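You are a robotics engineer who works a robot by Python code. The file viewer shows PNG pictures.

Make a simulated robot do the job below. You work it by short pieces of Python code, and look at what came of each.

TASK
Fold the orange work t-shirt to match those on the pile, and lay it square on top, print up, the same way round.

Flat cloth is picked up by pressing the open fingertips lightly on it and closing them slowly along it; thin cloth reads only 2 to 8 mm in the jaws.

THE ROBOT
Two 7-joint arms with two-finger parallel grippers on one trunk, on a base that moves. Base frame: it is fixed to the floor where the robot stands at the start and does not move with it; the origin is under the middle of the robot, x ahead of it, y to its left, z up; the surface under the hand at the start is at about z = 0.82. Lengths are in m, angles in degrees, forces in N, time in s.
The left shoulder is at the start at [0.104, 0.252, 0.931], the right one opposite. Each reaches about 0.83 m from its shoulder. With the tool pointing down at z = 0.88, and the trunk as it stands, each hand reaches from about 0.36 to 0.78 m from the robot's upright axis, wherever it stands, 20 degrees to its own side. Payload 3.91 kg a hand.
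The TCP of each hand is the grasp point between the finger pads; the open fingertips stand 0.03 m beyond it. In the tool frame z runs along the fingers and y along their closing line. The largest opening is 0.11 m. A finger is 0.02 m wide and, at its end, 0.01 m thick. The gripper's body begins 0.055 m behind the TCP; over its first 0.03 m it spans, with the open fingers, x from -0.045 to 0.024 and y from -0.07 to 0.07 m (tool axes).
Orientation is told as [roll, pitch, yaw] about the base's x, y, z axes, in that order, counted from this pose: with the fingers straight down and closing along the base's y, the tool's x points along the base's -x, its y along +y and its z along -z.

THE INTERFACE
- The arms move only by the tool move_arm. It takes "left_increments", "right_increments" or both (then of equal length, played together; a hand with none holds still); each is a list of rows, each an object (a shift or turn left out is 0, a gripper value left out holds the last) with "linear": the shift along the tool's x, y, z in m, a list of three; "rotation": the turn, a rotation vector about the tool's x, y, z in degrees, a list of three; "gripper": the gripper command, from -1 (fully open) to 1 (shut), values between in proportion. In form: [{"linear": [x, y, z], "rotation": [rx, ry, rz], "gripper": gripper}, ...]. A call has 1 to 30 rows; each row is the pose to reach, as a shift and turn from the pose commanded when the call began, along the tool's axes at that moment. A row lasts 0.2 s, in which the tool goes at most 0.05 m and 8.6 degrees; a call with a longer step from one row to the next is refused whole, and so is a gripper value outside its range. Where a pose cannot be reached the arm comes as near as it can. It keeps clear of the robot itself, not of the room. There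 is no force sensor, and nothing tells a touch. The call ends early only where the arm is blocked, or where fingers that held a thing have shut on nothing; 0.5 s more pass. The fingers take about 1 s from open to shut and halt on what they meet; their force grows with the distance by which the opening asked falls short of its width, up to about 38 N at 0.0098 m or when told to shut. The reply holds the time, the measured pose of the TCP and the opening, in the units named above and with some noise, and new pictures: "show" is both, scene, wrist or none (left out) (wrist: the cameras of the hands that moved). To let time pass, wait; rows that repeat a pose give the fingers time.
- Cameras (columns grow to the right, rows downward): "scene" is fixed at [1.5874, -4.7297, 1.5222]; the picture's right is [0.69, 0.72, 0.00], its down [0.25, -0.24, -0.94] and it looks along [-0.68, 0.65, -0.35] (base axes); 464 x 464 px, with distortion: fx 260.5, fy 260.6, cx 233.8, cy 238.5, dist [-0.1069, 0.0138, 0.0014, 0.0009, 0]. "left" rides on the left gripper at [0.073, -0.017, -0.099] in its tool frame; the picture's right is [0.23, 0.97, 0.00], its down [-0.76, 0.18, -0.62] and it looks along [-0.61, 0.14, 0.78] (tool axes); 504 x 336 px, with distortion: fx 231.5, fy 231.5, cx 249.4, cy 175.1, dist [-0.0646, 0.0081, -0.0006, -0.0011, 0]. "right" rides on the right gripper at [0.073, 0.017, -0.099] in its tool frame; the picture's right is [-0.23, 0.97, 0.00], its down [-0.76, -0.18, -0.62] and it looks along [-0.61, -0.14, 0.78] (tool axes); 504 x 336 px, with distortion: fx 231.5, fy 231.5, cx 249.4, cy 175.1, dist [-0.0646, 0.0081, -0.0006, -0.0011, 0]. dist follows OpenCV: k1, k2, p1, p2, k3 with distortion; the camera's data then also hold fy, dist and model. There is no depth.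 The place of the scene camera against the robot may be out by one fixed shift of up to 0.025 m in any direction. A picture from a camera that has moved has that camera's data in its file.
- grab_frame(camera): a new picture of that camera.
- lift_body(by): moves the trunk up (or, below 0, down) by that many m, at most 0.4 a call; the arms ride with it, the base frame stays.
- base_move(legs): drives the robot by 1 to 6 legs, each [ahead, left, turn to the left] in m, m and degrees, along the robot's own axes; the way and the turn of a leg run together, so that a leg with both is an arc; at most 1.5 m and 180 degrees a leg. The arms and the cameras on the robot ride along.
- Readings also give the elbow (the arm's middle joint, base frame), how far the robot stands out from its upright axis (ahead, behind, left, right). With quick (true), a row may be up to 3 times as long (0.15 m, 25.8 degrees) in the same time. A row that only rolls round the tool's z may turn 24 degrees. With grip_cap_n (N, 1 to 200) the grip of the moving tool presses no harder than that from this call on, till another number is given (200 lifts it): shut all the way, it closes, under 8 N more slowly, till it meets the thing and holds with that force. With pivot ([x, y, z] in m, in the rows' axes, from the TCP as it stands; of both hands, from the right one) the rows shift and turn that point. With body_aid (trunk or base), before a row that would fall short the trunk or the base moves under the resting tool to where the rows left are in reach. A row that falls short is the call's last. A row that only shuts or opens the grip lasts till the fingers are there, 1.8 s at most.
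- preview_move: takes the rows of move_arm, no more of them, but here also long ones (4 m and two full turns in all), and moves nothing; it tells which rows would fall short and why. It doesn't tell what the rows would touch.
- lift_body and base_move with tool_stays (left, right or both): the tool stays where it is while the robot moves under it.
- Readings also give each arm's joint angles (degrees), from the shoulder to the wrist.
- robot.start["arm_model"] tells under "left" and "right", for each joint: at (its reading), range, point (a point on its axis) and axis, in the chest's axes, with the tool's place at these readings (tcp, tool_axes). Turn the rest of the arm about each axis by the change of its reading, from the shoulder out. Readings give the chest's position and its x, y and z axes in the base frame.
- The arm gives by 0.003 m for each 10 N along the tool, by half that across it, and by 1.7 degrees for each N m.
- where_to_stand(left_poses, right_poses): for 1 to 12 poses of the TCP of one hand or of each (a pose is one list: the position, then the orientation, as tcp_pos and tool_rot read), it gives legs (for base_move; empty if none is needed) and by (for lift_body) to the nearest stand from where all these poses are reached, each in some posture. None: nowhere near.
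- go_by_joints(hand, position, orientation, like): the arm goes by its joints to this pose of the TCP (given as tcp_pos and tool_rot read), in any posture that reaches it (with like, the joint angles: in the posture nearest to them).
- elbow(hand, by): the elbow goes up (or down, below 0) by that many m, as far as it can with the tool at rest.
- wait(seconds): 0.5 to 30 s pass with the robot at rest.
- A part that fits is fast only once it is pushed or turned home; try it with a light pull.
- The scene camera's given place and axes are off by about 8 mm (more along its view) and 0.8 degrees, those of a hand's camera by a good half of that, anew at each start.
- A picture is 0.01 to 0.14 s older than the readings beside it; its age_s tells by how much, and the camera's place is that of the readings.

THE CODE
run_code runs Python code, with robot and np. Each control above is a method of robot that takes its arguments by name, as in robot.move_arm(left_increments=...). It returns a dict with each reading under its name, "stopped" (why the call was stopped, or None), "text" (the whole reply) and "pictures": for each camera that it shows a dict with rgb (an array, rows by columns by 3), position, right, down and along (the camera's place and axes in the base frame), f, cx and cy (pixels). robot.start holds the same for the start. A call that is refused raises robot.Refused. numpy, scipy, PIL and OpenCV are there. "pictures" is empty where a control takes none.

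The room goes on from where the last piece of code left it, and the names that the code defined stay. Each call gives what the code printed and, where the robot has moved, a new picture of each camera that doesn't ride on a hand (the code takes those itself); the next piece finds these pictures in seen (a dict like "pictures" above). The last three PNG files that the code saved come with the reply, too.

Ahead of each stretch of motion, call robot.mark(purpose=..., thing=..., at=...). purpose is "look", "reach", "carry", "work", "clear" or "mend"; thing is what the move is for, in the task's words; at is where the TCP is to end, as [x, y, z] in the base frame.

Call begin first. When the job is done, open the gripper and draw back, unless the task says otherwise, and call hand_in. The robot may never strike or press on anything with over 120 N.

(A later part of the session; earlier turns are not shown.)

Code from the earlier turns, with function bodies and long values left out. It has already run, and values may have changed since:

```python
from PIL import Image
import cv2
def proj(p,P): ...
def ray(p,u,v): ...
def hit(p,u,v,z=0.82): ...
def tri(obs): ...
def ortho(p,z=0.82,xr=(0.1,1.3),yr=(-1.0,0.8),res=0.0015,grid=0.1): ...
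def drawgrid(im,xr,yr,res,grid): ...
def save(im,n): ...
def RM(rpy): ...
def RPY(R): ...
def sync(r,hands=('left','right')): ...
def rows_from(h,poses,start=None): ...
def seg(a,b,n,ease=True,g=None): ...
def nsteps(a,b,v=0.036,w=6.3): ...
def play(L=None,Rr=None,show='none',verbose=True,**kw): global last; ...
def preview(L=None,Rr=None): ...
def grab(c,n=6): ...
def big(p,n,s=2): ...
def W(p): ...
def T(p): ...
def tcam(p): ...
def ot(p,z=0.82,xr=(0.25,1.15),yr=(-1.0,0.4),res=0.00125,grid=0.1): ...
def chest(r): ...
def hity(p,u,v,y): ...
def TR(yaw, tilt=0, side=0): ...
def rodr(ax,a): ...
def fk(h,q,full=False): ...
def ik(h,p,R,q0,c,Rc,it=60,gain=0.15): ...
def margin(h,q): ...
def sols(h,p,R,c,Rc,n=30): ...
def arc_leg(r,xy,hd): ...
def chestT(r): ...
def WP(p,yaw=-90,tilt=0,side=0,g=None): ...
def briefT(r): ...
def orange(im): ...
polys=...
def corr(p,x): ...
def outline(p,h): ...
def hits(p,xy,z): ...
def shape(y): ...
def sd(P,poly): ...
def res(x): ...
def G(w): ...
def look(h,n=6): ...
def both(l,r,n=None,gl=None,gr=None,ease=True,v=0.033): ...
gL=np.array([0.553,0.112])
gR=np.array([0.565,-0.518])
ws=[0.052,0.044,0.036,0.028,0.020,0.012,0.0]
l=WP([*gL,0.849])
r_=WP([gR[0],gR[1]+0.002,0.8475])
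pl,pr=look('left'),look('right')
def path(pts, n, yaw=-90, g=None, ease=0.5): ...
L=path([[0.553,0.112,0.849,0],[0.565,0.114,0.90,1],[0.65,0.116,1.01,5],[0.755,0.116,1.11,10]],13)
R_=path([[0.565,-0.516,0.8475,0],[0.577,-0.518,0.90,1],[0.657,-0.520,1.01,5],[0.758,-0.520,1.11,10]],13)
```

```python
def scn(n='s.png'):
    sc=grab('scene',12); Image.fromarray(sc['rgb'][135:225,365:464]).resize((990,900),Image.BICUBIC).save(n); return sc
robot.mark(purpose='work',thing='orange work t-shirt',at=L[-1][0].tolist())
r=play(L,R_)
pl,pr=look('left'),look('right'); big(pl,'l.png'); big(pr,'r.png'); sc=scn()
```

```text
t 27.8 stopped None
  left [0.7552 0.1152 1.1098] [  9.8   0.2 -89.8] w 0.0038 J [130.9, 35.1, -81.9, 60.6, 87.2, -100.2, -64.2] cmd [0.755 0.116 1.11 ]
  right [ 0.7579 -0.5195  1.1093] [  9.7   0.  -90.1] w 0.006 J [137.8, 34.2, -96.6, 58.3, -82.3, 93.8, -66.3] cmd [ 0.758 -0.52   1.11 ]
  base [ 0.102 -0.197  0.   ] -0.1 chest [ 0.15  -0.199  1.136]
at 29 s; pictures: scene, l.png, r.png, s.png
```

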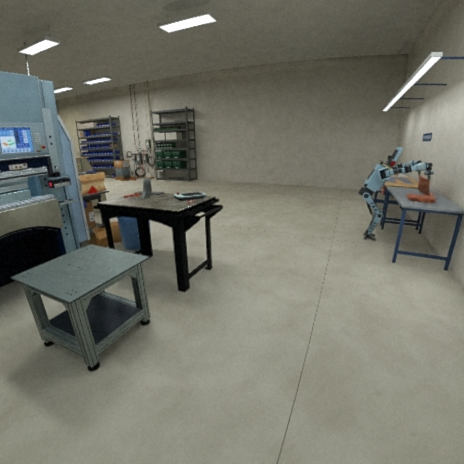

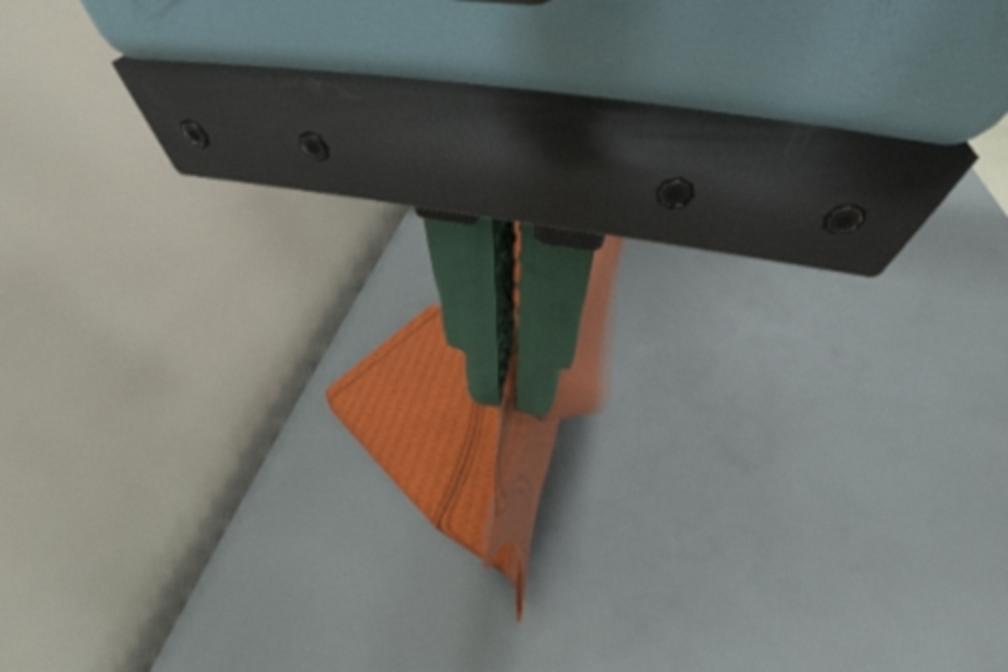

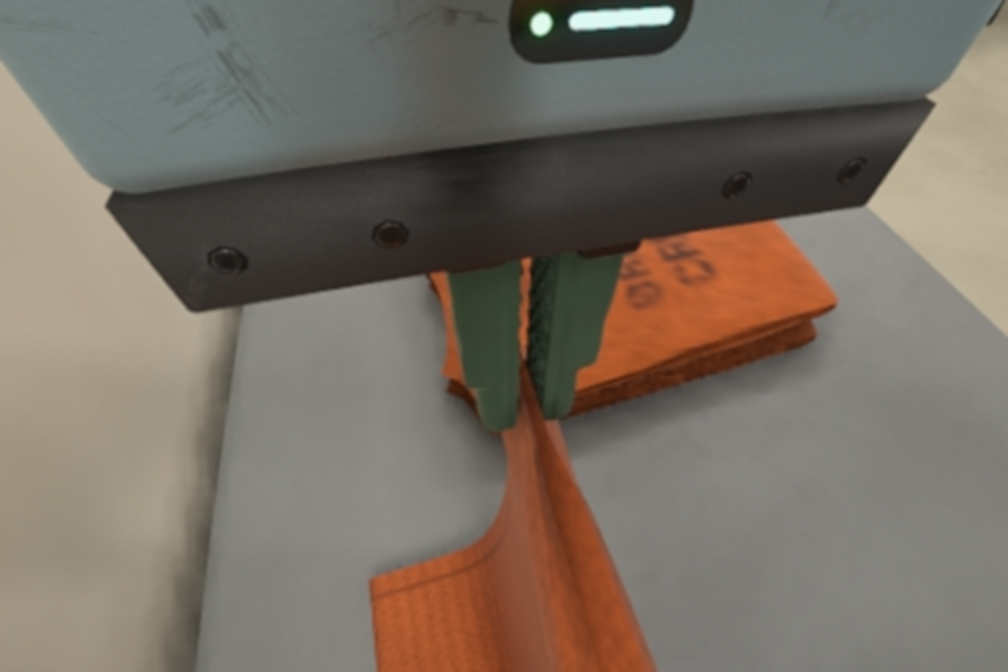

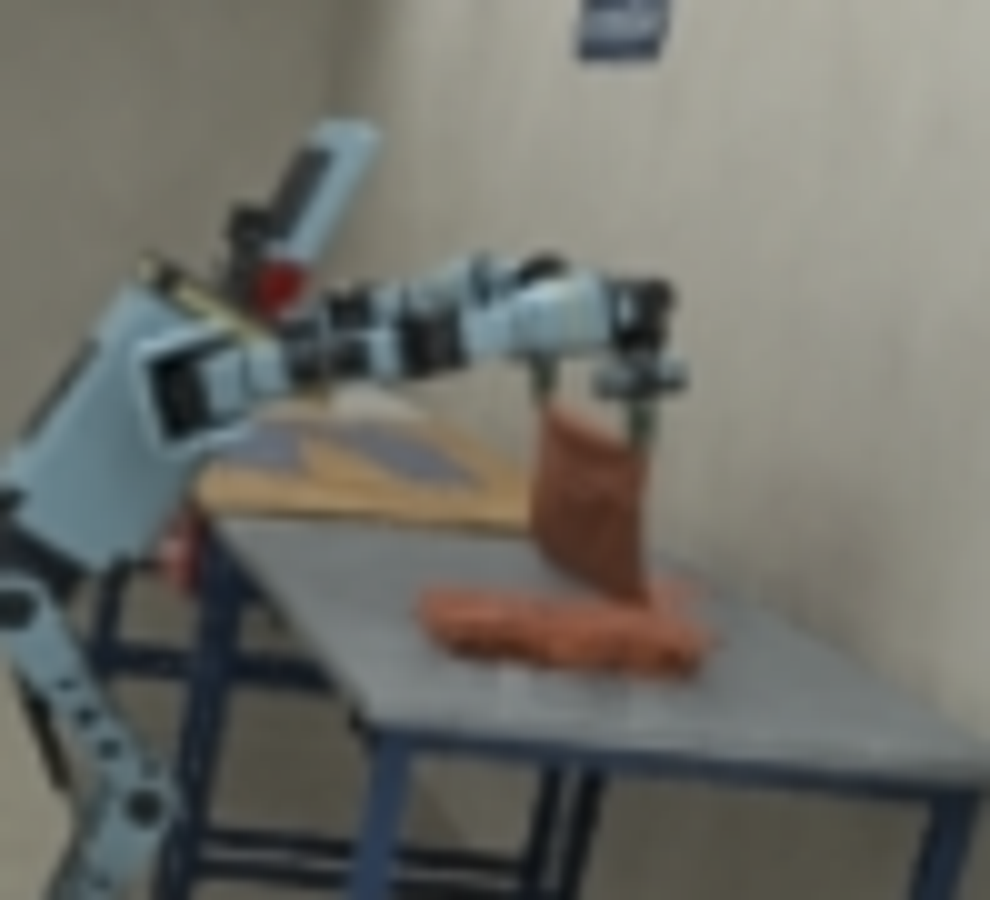

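```python
pl,pr=look('left',3),look('right',3); big(pl,'l.png')
save(np.hstack([ot(pl,xr=(0.5,1.1),yr=(-0.25,0.25),res=0.001,grid=0.05),ot(pr,xr=(0.5,1.1),yr=(-0.85,-0.35),res=0.001,grid=0.05)]),'o.png')
```

```text
at 29 s; pictures: l.png, o.png
```

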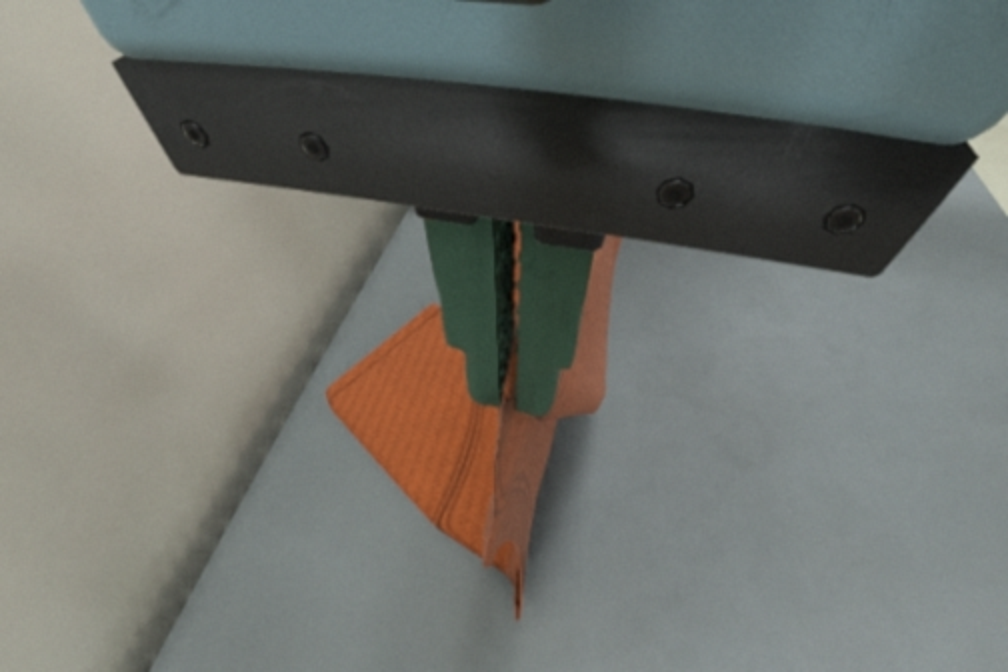

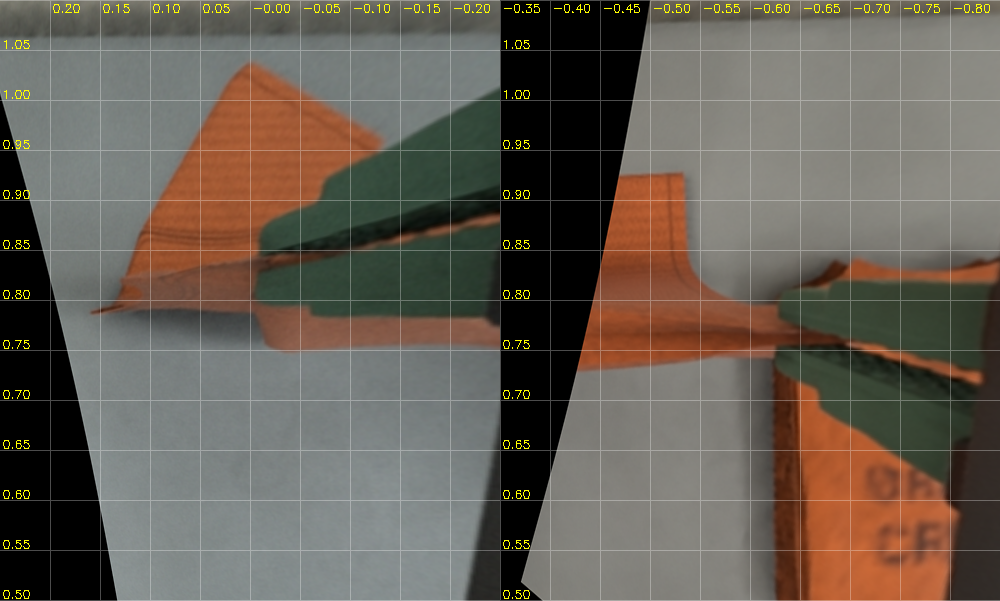

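```python
prof=[(0.757,1.11,10),(0.737,1.075,11),(0.665,1.005,13),(0.59,0.932,16),(0.525,0.878,19),(0.482,0.860,20)]
L=path([[d-0.002*(i==0),0.116,z,t] for i,(d,z,t) in enumerate(prof)],18,ease=0.4)
R_=path([[d+0.001*(i==0),-0.520,z,t] for i,(d,z,t) in enumerate(prof)],18,ease=0.4)
pv=preview(L,R_)
if 'every row' in pv['text']:
    robot.mark(purpose='work',thing='orange work t-shirt',at=L[-1][0].tolist())
    r=play(L,R_)
    pl,pr=look('left'),look('right'); big(pl,'l.png'); big(pr,'r.png'); sc=scn()
```

```text
every row is in reach
t 33.7 stopped None
  left [0.4823 0.1159 0.8603] [ 19.9   0.2 -90. ] w 0.0038 J [100.5, 78.9, -92.6, 141.0, 53.9, -72.5, -21.8] cmd [0.482 0.116 0.86 ]
  right [ 0.4822 -0.5197  0.8598] [ 19.9   0.  -89.9] w 0.006 J [115.6, 78.7, -108.7, 140.3, -125.4, 69.1, -21.4] cmd [ 0.482 -0.52   0.86 ]
  base [ 0.102 -0.197  0.   ] -0.1 chest [ 0.15  -0.199  1.137]
at 34 s; pictures: scene, l.png, r.png, s.png
```

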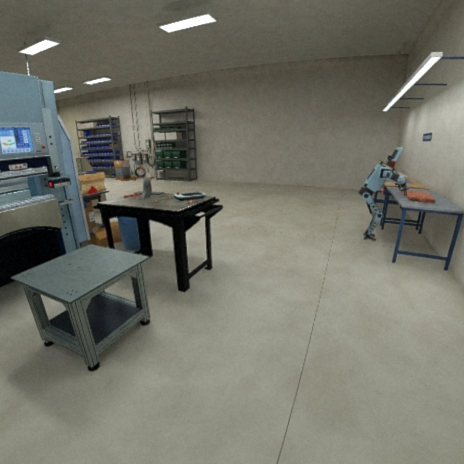

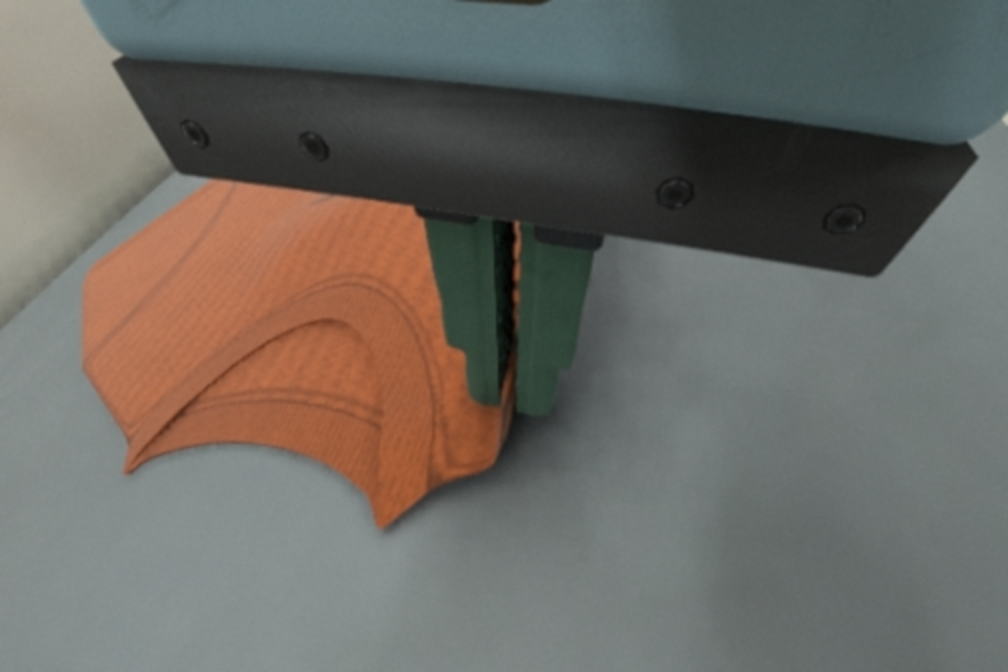

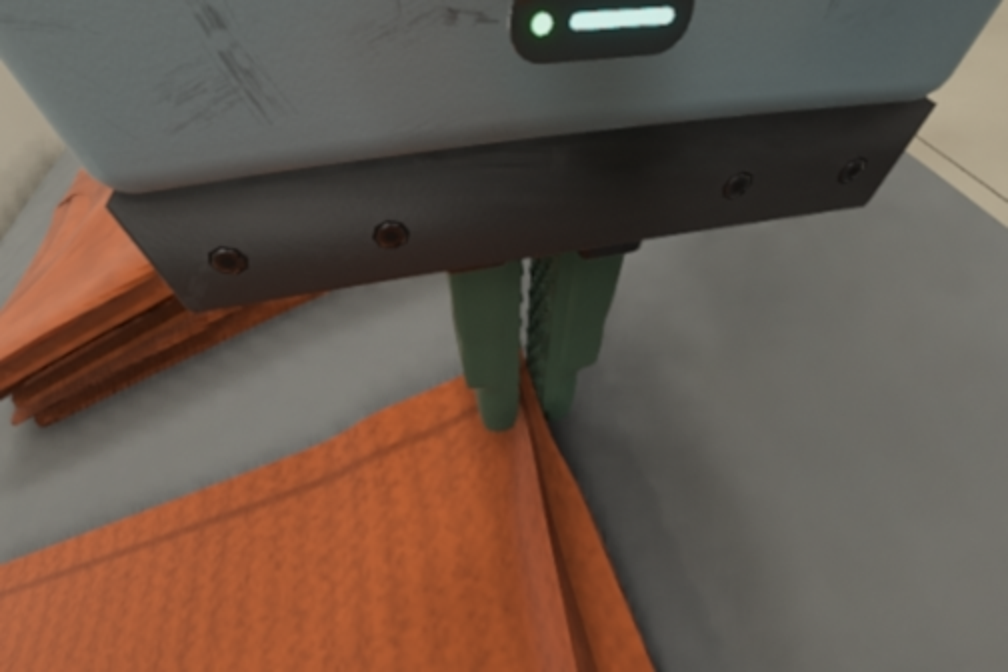

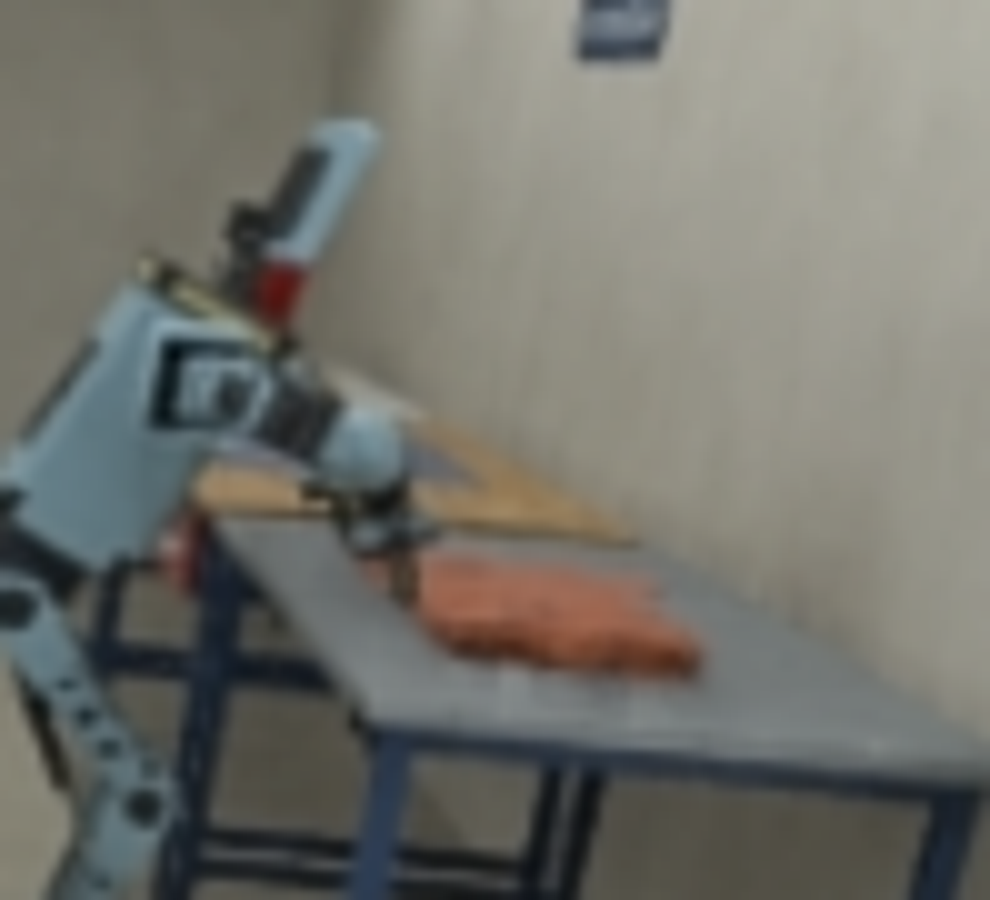

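```python
robot.mark(purpose='clear',thing='orange work t-shirt',at=W([0.46,0.116,0.92]).tolist())
def rel(u): return [WP([0.480,u,0.861],-90,20,0,G(0.035)),WP([0.477,u,0.863],-90,20,0,G(0.035)),WP([0.472,u,0.867],-90,20,0,G(0.035)),WP([0.465,u,0.880],-90,19,0,G(0.035)),WP([0.462,u,0.90],-90,17,0,G(0.035))]
L=rel(0.116)+path([[0.462,0.116,0.90,17],[0.48,0.11,0.98,12],[0.55,0.10,1.07,5],[0.64,0.10,1.12,0]],9,g=G(0.06),ease=0.2)
R_=rel(-0.52)+path([[0.462,-0.52,0.90,17],[0.48,-0.50,0.98,12],[0.55,-0.45,1.06,5],[0.64,-0.41,1.10,0]],9,g=G(0.06),ease=0.2)
pv=preview(L,R_)
if 'every row' in pv['text']:
    r=play(L,R_)
    pl,pr=look('left'),look('right'); big(pl,'l.png'); big(pr,'r.png')
    def mosaic(lst,z=0.822,xr=(0.35,1.1),yr=(-0.7,0.3),res=0.001,grid=0.05):
        acc=None
        for h,p in lst:
            im=ot(p,z,xr,yr,res,0); m=dict(p); m['rgb']=np.repeat(bodyfree[h][...,None]*255,3,2); mk=ot(m,z,xr,yr,res,0)[...,0]>200
            if acc is None: acc=np.zeros_like(im); have=np.zeros(im.shape[:2],bool)
            k=mk&~have; acc[k]=im[k]; have|=k
        return drawgrid(acc,xr,yr,res,grid)
    bodyfree={}
    for h,i in (('left',1),('right',2)):
        m=np.ones((336,504),np.uint8); cv2.fillPoly(m,[(np.array(polys[h][i])/2).astype(np.int32)],0); bodyfree[h]=m
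    save(mosaic([('right',pr),('left',pl)]),'o.png')
```

```text
left hand would fall short: row 4, 5 (row 4: joint 4 at its end (1 is at the shoulder); short by 0.007 m and 0.0 degrees; another posture of the arm reaches the last pose; with body_aid the robot looks for a place from which the rows are in reach)
at 34 s; pictures: scene
```

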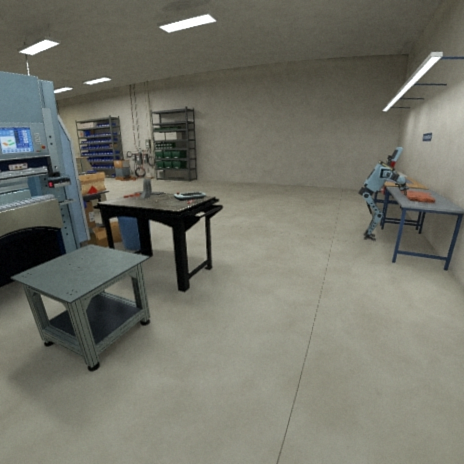

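```python
def mosaic(lst,z=0.822,xr=(0.35,1.1),yr=(-0.7,0.3),res=0.001,grid=0.05):
    acc=None
    for h,p in lst:
        im=ot(p,z,xr,yr,res,0); m=dict(p); m['rgb']=np.repeat(bodyfree[h][...,None]*255,3,2); mk=ot(m,z,xr,yr,res,0)[...,0]>200
        if acc is None: acc=np.zeros_like(im); have=np.zeros(im.shape[:2],bool)
        k=mk&~have; acc[k]=im[k]; have|=k
    return drawgrid(acc,xr,yr,res,grid)
bodyfree={}
for h,i in (('left',1),('right',2)):
    m=np.ones((336,504),np.uint8); cv2.fillPoly(m,[(np.array(polys[h][i])/2).astype(np.int32)],0); bodyfree[h]=m
def rel(u): return [WP([0.481,u,0.861],-90,19,0,G(0.035)),WP([0.479,u,0.863],-90,18,0,G(0.035)),WP([0.476,u,0.867],-90,16,0,G(0.035)),WP([0.471,u,0.880],-90,13,0,G(0.035)),WP([0.468,u,0.90],-90,10,0,G(0.035))]
L=rel(0.116)+path([[0.468,0.116,0.90,10],[0.49,0.11,0.98,6],[0.555,0.10,1.07,3],[0.64,0.10,1.12,0]],9,g=G(0.06),ease=0.2)
R_=rel(-0.52)+path([[0.468,-0.52,0.90,10],[0.49,-0.50,0.98,6],[0.555,-0.45,1.06,3],[0.64,-0.41,1.10,0]],9,g=G(0.06),ease=0.2)
pv=preview(L,R_)
if 'every row' in pv['text']:
    r=play(L,R_)
    pl,pr=look('left'),look('right'); big(pl,'l.png'); big(pr,'r.png')
    save(mosaic([('right',pr),('left',pl)]),'o.png')
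```

```text
every row is in reach
t 36.9 stopped None
  left [0.6408 0.1001 1.1198] [ -0.2   0.  -90.1] w 0.0598 J [137.4, 46.6, -87.6, 86.0, 103.0, -107.5, -48.1] cmd [0.64 0.1  1.12]
  right [ 0.6403 -0.4098  1.0998] [ -0.2   0.1 -90. ] w 0.06 J [139.4, 36.9, -93.9, 87.8, -72.8, 99.7, -38.5] cmd [ 0.64 -0.41  1.1 ]
  base [ 0.102 -0.197  0.   ] -0.1 chest [ 0.15  -0.199  1.136]
at 37 s; pictures: scene, l.png, r.png, o.png
```

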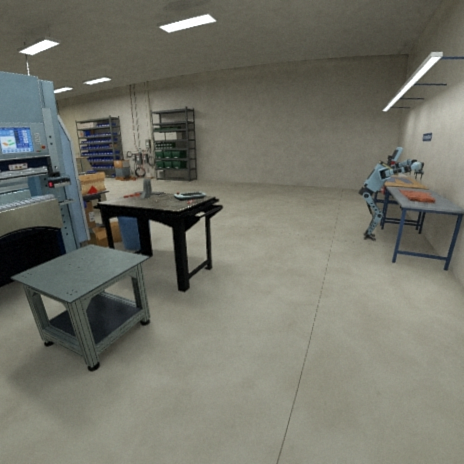

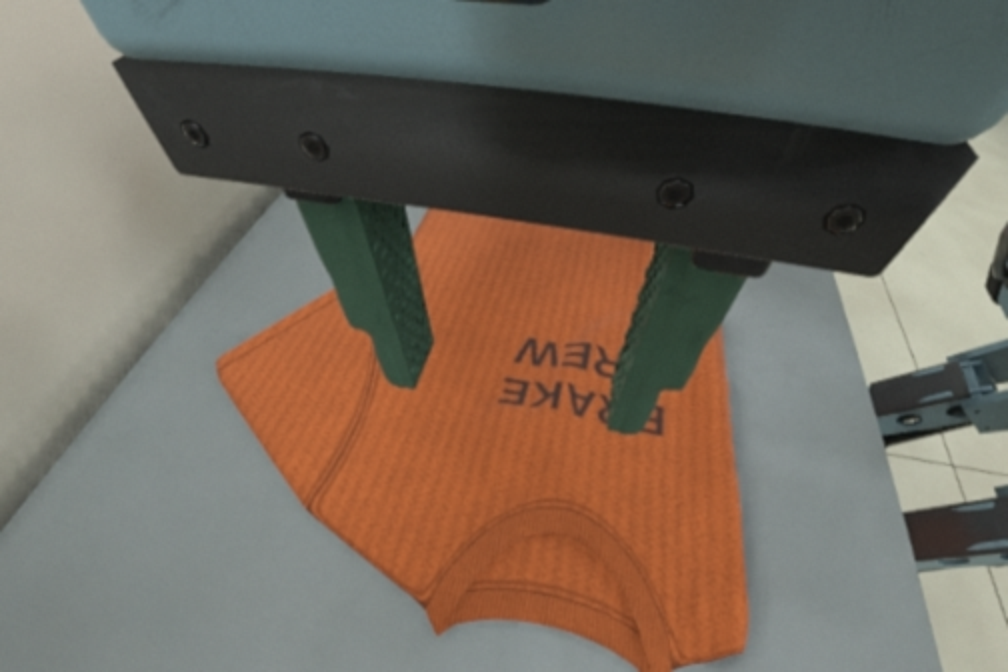

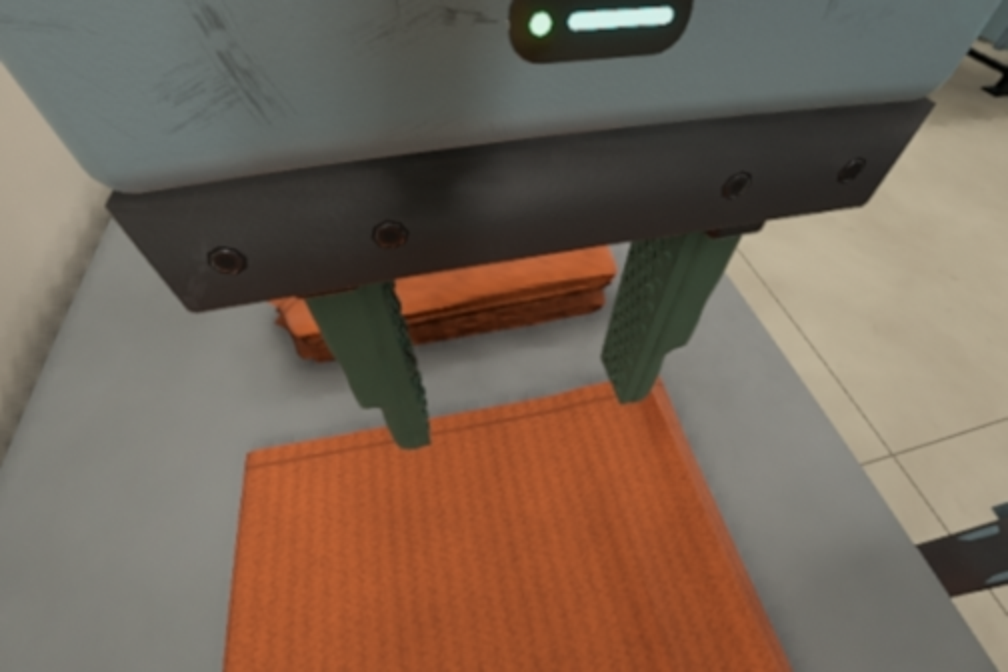

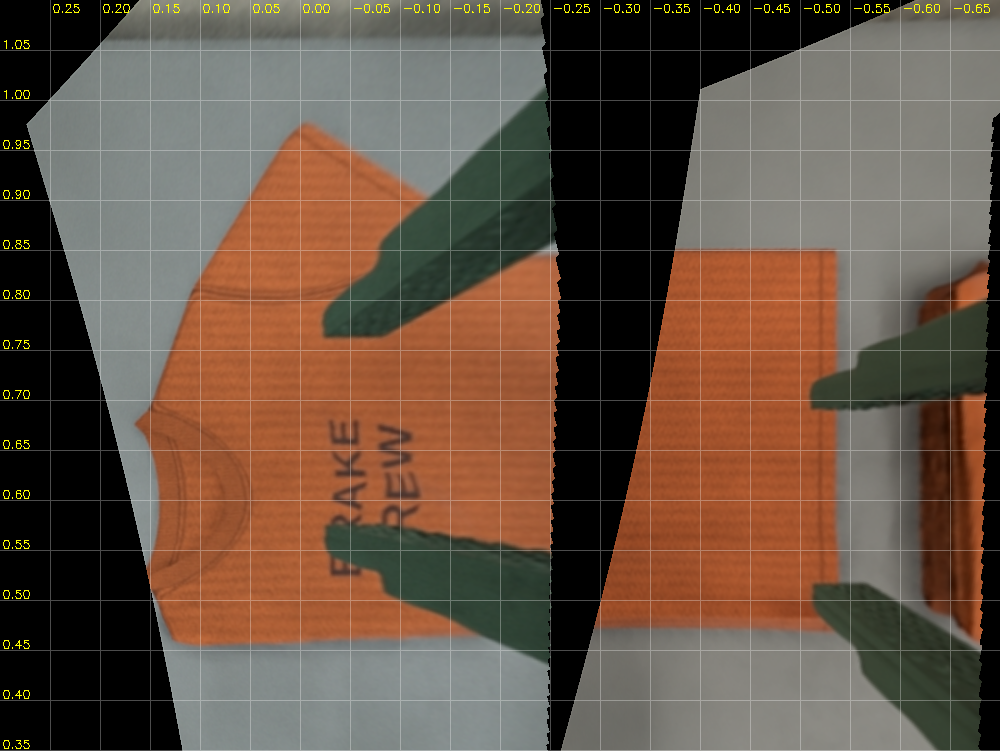

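```python
gL=np.array([0.737,0.108]); gR=np.array([0.744,-0.516])
robot.mark(purpose='reach',thing='orange work t-shirt',at=W([*gL,0.849]).tolist())
L=path([[0.64,0.10,1.12,0],[0.71,0.106,1.0,0],[*gL,0.89,0],[*gL,0.858,0]],11,g=G(0.052))+[WP([*gL,0.849])]
R_=path([[0.64,-0.41,1.10,0],[0.715,-0.49,0.99,0],[*gR,0.89,0],[*gR,0.857,0]],11,g=G(0.052))+[WP([*gR,0.8475])]
pv=preview(L,R_)
if 'every row' in pv['text']:
    r=play(L,R_)
    pl,pr=look('left'),look('right'); big(pl,'l.png'); big(pr,'r.png')
```

```text
every row is in reach
t 39.6 stopped None
  left [0.7372 0.108  0.8522] [  0.   -0.1 -90.3] w 0.0516 J [111.5, 35.5, -95.0, 62.3, 89.7, -80.1, -63.0] cmd [0.737 0.108 0.849]
  right [ 0.744  -0.5159  0.8497] [ -0.    0.1 -89.9] w 0.0518 J [114.0, 33.5, -101.0, 58.1, -85.6, 77.5, -66.0] cmd [ 0.744  -0.516   0.8475]
  base [ 0.102 -0.197  0.   ] -0.1 chest [ 0.149 -0.199  1.137]
at 40 s; pictures: scene, l.png, r.png
```

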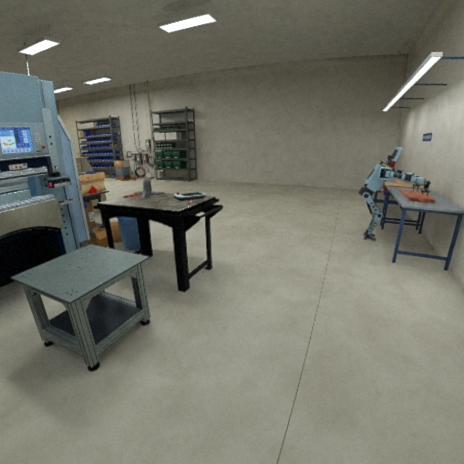

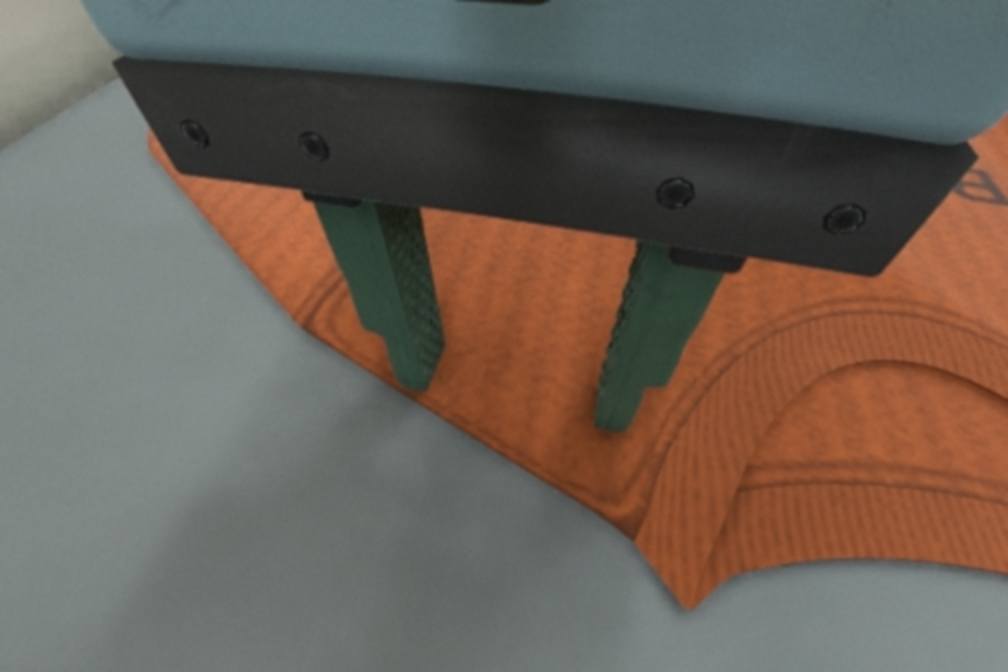

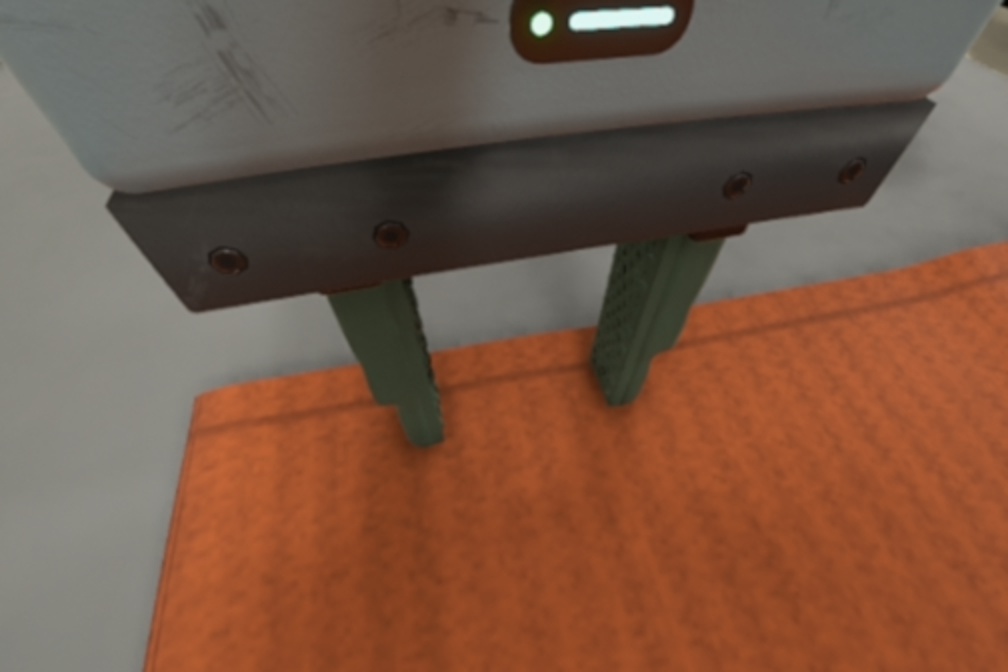

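```python
robot.mark(purpose='work',thing='orange work t-shirt',at=W([gL[0]-0.023,gL[1],0.849]).tolist())
ws=np.linspace(0.052,0.0,13)[1:]
L=[WP([gL[0]-(0.052-max(w,0.005))/2,gL[1],0.8492],g=G(w)) for w in ws]
R_=[WP([gR[0]-(0.052-max(w,0.005))/2,gR[1],0.847],g=G(w)) for w in ws]
r=play(L,R_)
pl,pr=look('left'),look('right'); big(pl,'l.png'); big(pr,'r.png')
```

```text
t 47.3 stopped None
  left [0.7141 0.1071 0.8521] [  0.5  -0.1 -90.1] w 0.0046 J [111.5, 40.1, -95.0, 71.8, 88.1, -79.6, -57.8] cmd [0.7135 0.108  0.8492]
  right [ 0.7211 -0.5154  0.8498] [  0.3  -0.  -90.1] w 0.0036 J [114.7, 38.3, -101.5, 67.8, -87.2, 76.7, -60.7] cmd [ 0.7205 -0.516   0.847 ]
  base [ 0.102 -0.197  0.   ] -0.1 chest [ 0.149 -0.199  1.137]
at 47 s; pictures: scene, l.png, r.png
```

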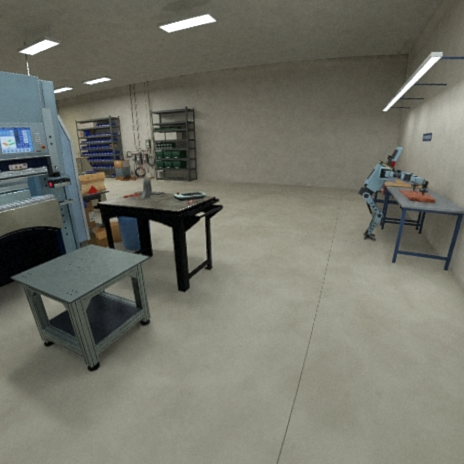

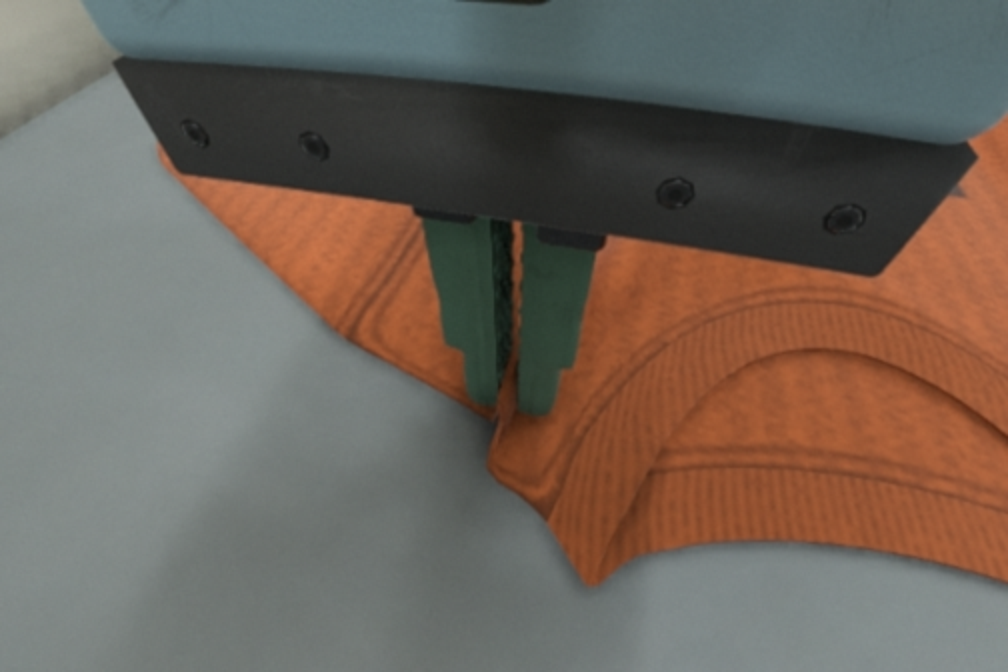

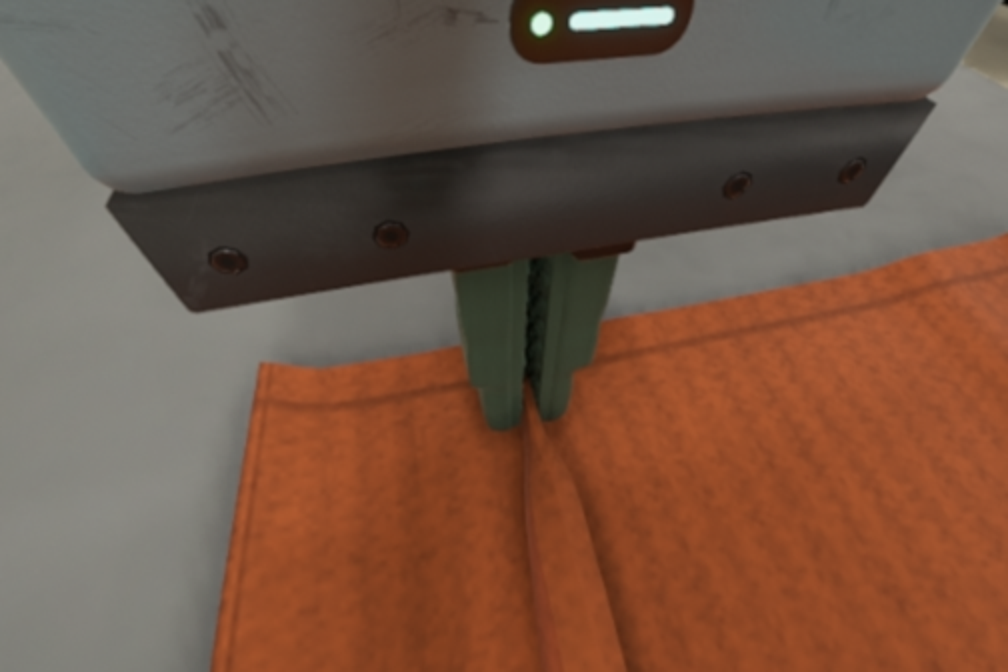

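```python
L=path([[0.7135,0.108,0.8492,0],[0.685,0.111,0.885,0],[0.59,0.112,0.985,0],[0.482,0.112,1.092,0]],15)
R_=path([[0.7205,-0.516,0.847,0],[0.692,-0.519,0.884,0],[0.598,-0.520,0.984,0],[0.491,-0.520,1.090,0]],15)
pv=preview(L,R_)
if 'every row' in pv['text']:
    robot.mark(purpose='work',thing='orange work t-shirt',at=L[-1][0].tolist())
    r=play(L,R_); sc=scn()
    pl,pr=look('left'),look('right'); big(pl,'l.png'); big(pr,'r.png')
```

```text
every row is in reach
t 50.7 stopped None
  left [0.4811 0.1122 1.0919] [  0.1   0.  -89.9] w 0.0032 J [139.0, 68.1, -84.1, 124.1, 111.6, -106.4, -30.2] cmd [0.482 0.112 1.092]
  right [ 0.4903 -0.5197  1.0895] [  0.1   0.1 -90.2] w 0.0036 J [144.4, 68.0, -91.7, 121.8, -68.9, 104.0, -33.8] cmd [ 0.491 -0.52   1.09 ]
  base [ 0.102 -0.197  0.   ] -0.1 chest [ 0.15  -0.199  1.136]
at 52 s; pictures: scene, s.png, l.png, r.png
```

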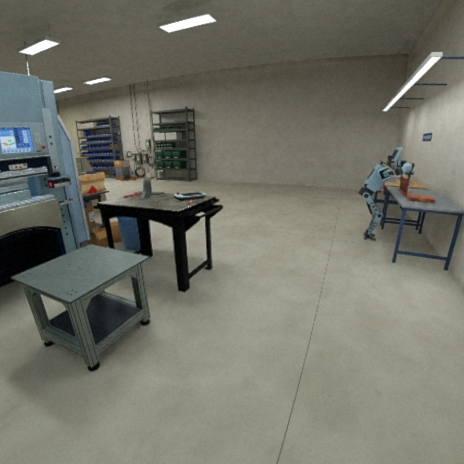

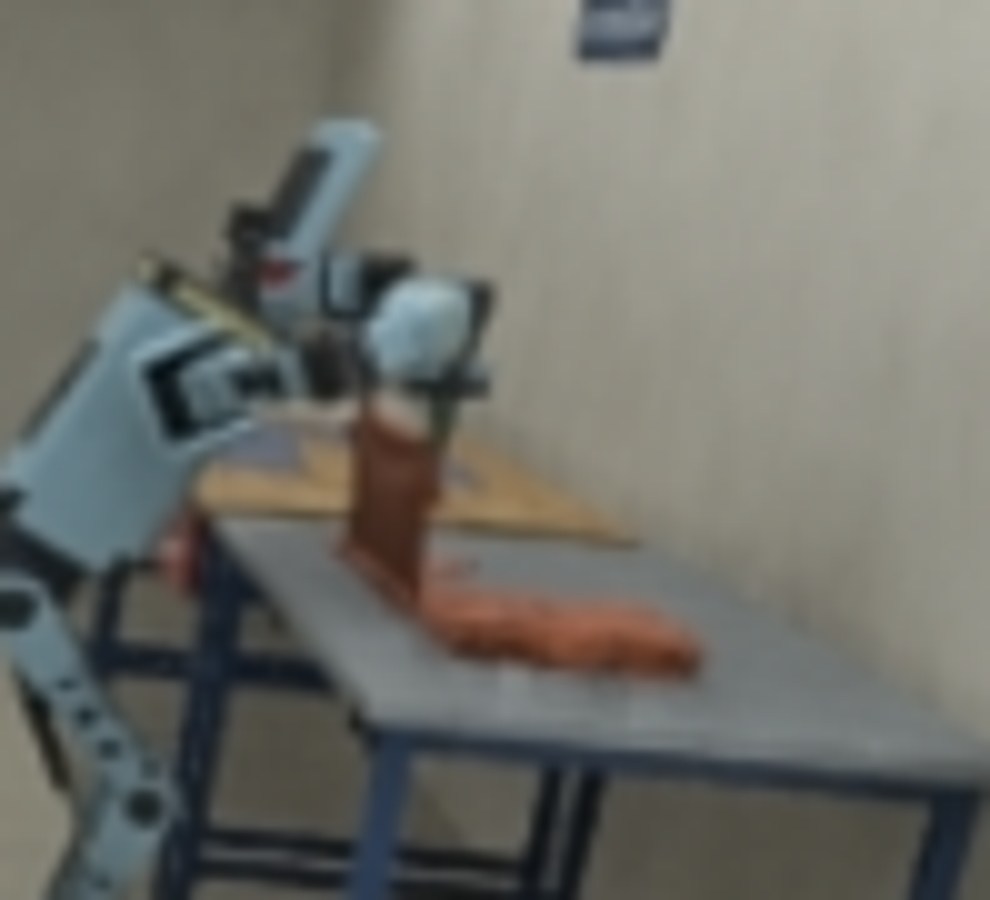

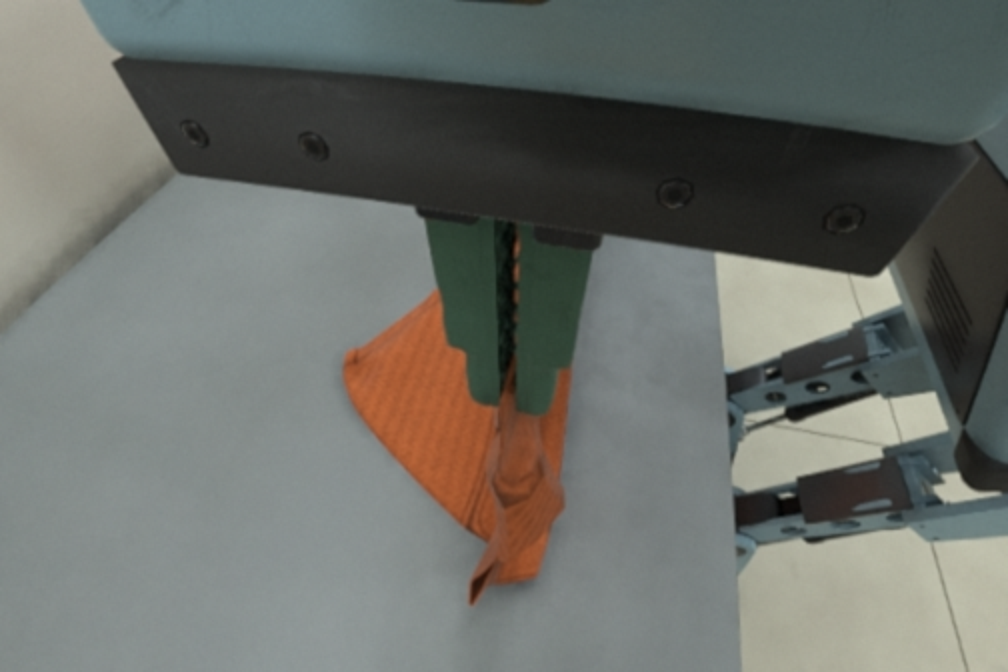

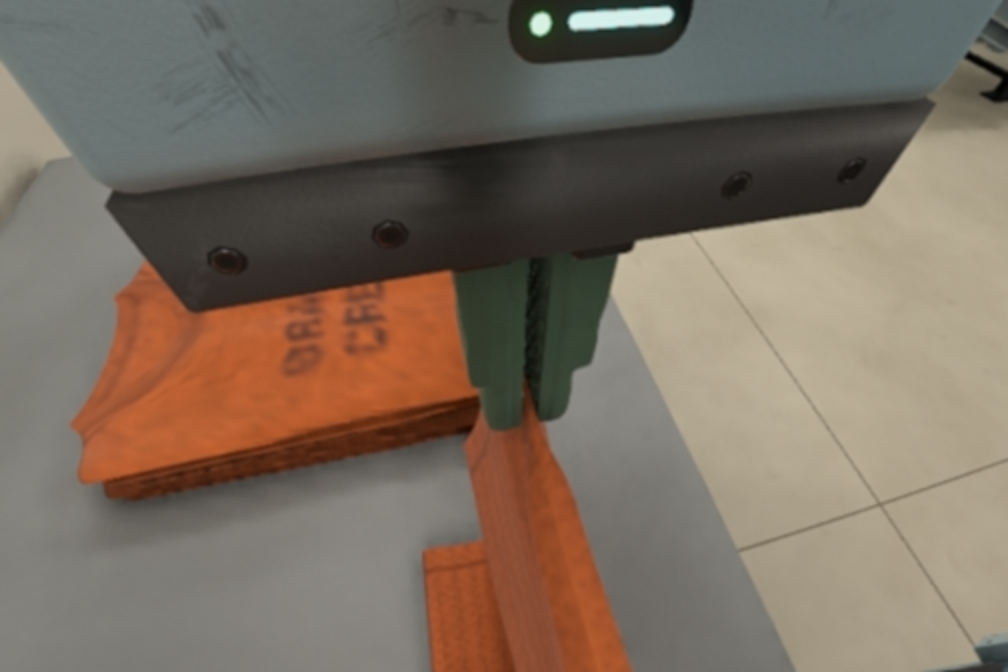

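```python
pl,pr=look('left',3),look('right',3)
save(np.hstack([ot(pl,xr=(0.35,0.8),yr=(-0.25,0.25),res=0.0008,grid=0.05),ot(pr,xr=(0.35,0.8),yr=(-0.85,-0.35),res=0.0008,grid=0.05)]),'o.png')
save(ot(pr,z=0.862,xr=(0.4,0.9),yr=(-0.95,-0.5),res=0.0006,grid=0.05),'o2.png')
```

```text
at 52 s; pictures: o.png, o2.png
```

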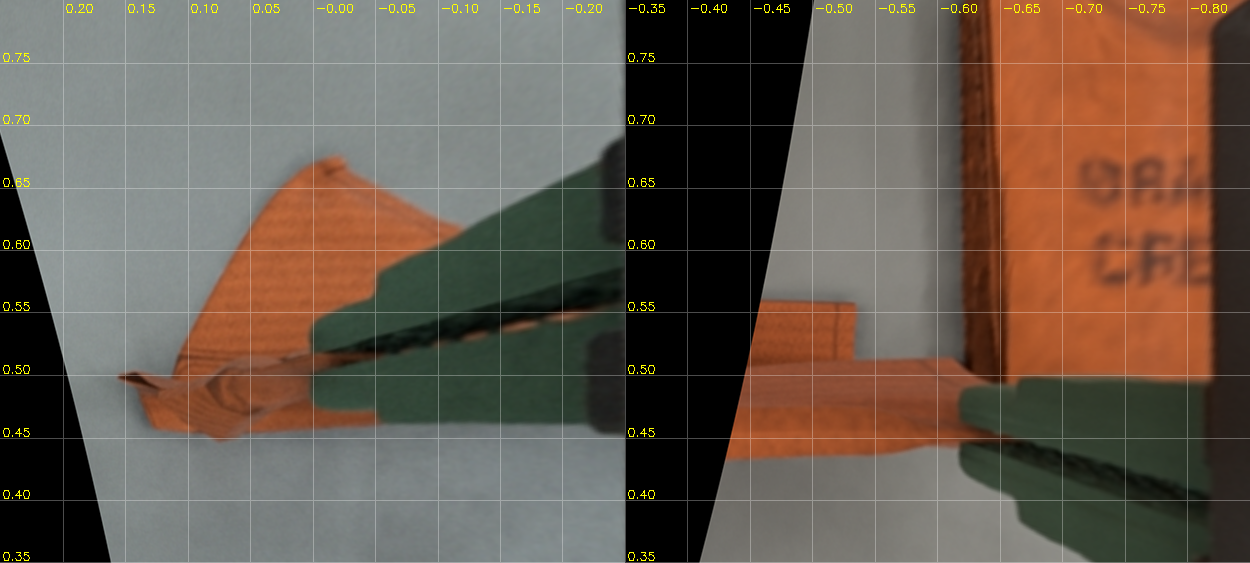

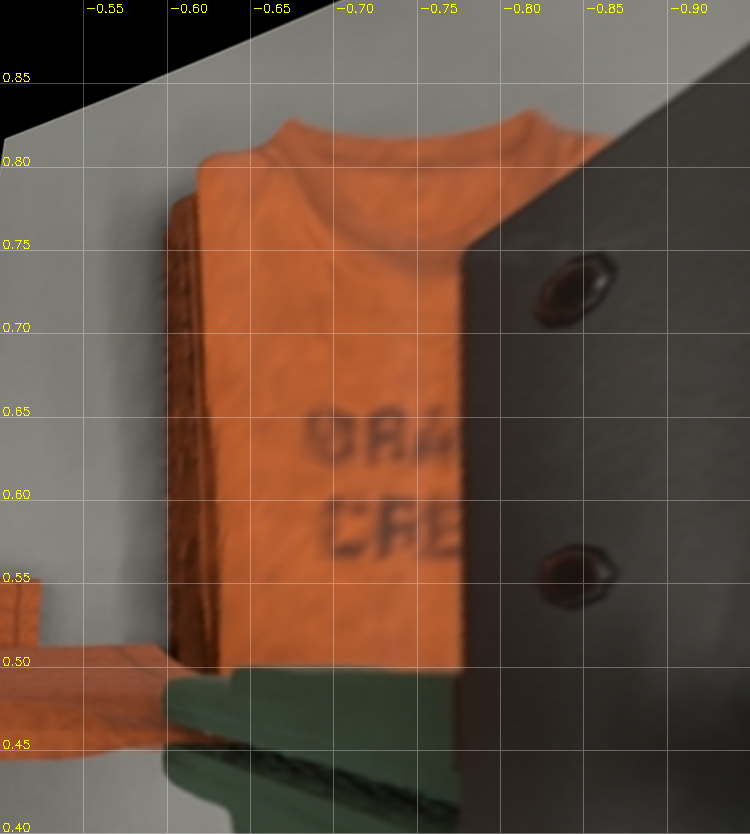

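```python
L=path([[0.482,0.112,1.092,0],[0.500,0.112,1.070,-1],[0.568,0.112,1.004,-5],[0.637,0.112,0.936,-10],[0.692,0.112,0.883,-14],[0.720,0.112,0.861,-15]],17,ease=0.4)
R_=path([[0.491,-0.52,1.090,0],[0.505,-0.52,1.068,-1],[0.568,-0.52,1.002,-5],[0.636,-0.52,0.934,-10],[0.691,-0.52,0.881,-14],[0.719,-0.52,0.859,-15]],17,ease=0.4)
pv=preview(L,R_)
if 'every row' in pv['text']:
    robot.mark(purpose='work',thing='orange work t-shirt',at=L[-1][0].tolist())
    r=play(L,R_)
    pl,pr=look('left'),look('right'); big(pl,'l.png'); big(pr,'r.png')
    save(np.hstack([ot(pl,z=0.826,xr=(0.35,0.8),yr=(-0.25,0.25),res=0.0008,grid=0.05),ot(pr,z=0.826,xr=(0.35,0.8),yr=(-0.85,-0.35),res=0.0008,grid=0.05)]),'o.png')
```

```text
every row is in reach
t 55.7 stopped None
  left [0.7198 0.1114 0.8612] [-14.8   0.  -90.2] w 0.0032 J [112.2, 28.8, -96.2, 48.2, 97.3, -94.3, -70.7] cmd [0.72  0.112 0.861]
  right [ 0.7187 -0.5197  0.8591] [-14.8   0.  -90. ] w 0.0036 J [114.7, 28.3, -103.5, 47.2, -77.1, 91.5, -72.4] cmd [ 0.719 -0.52   0.859]
  base [ 0.102 -0.197  0.   ] -0.1 chest [ 0.15  -0.199  1.137]
at 56 s; pictures: scene, l.png, r.png, o.png
```

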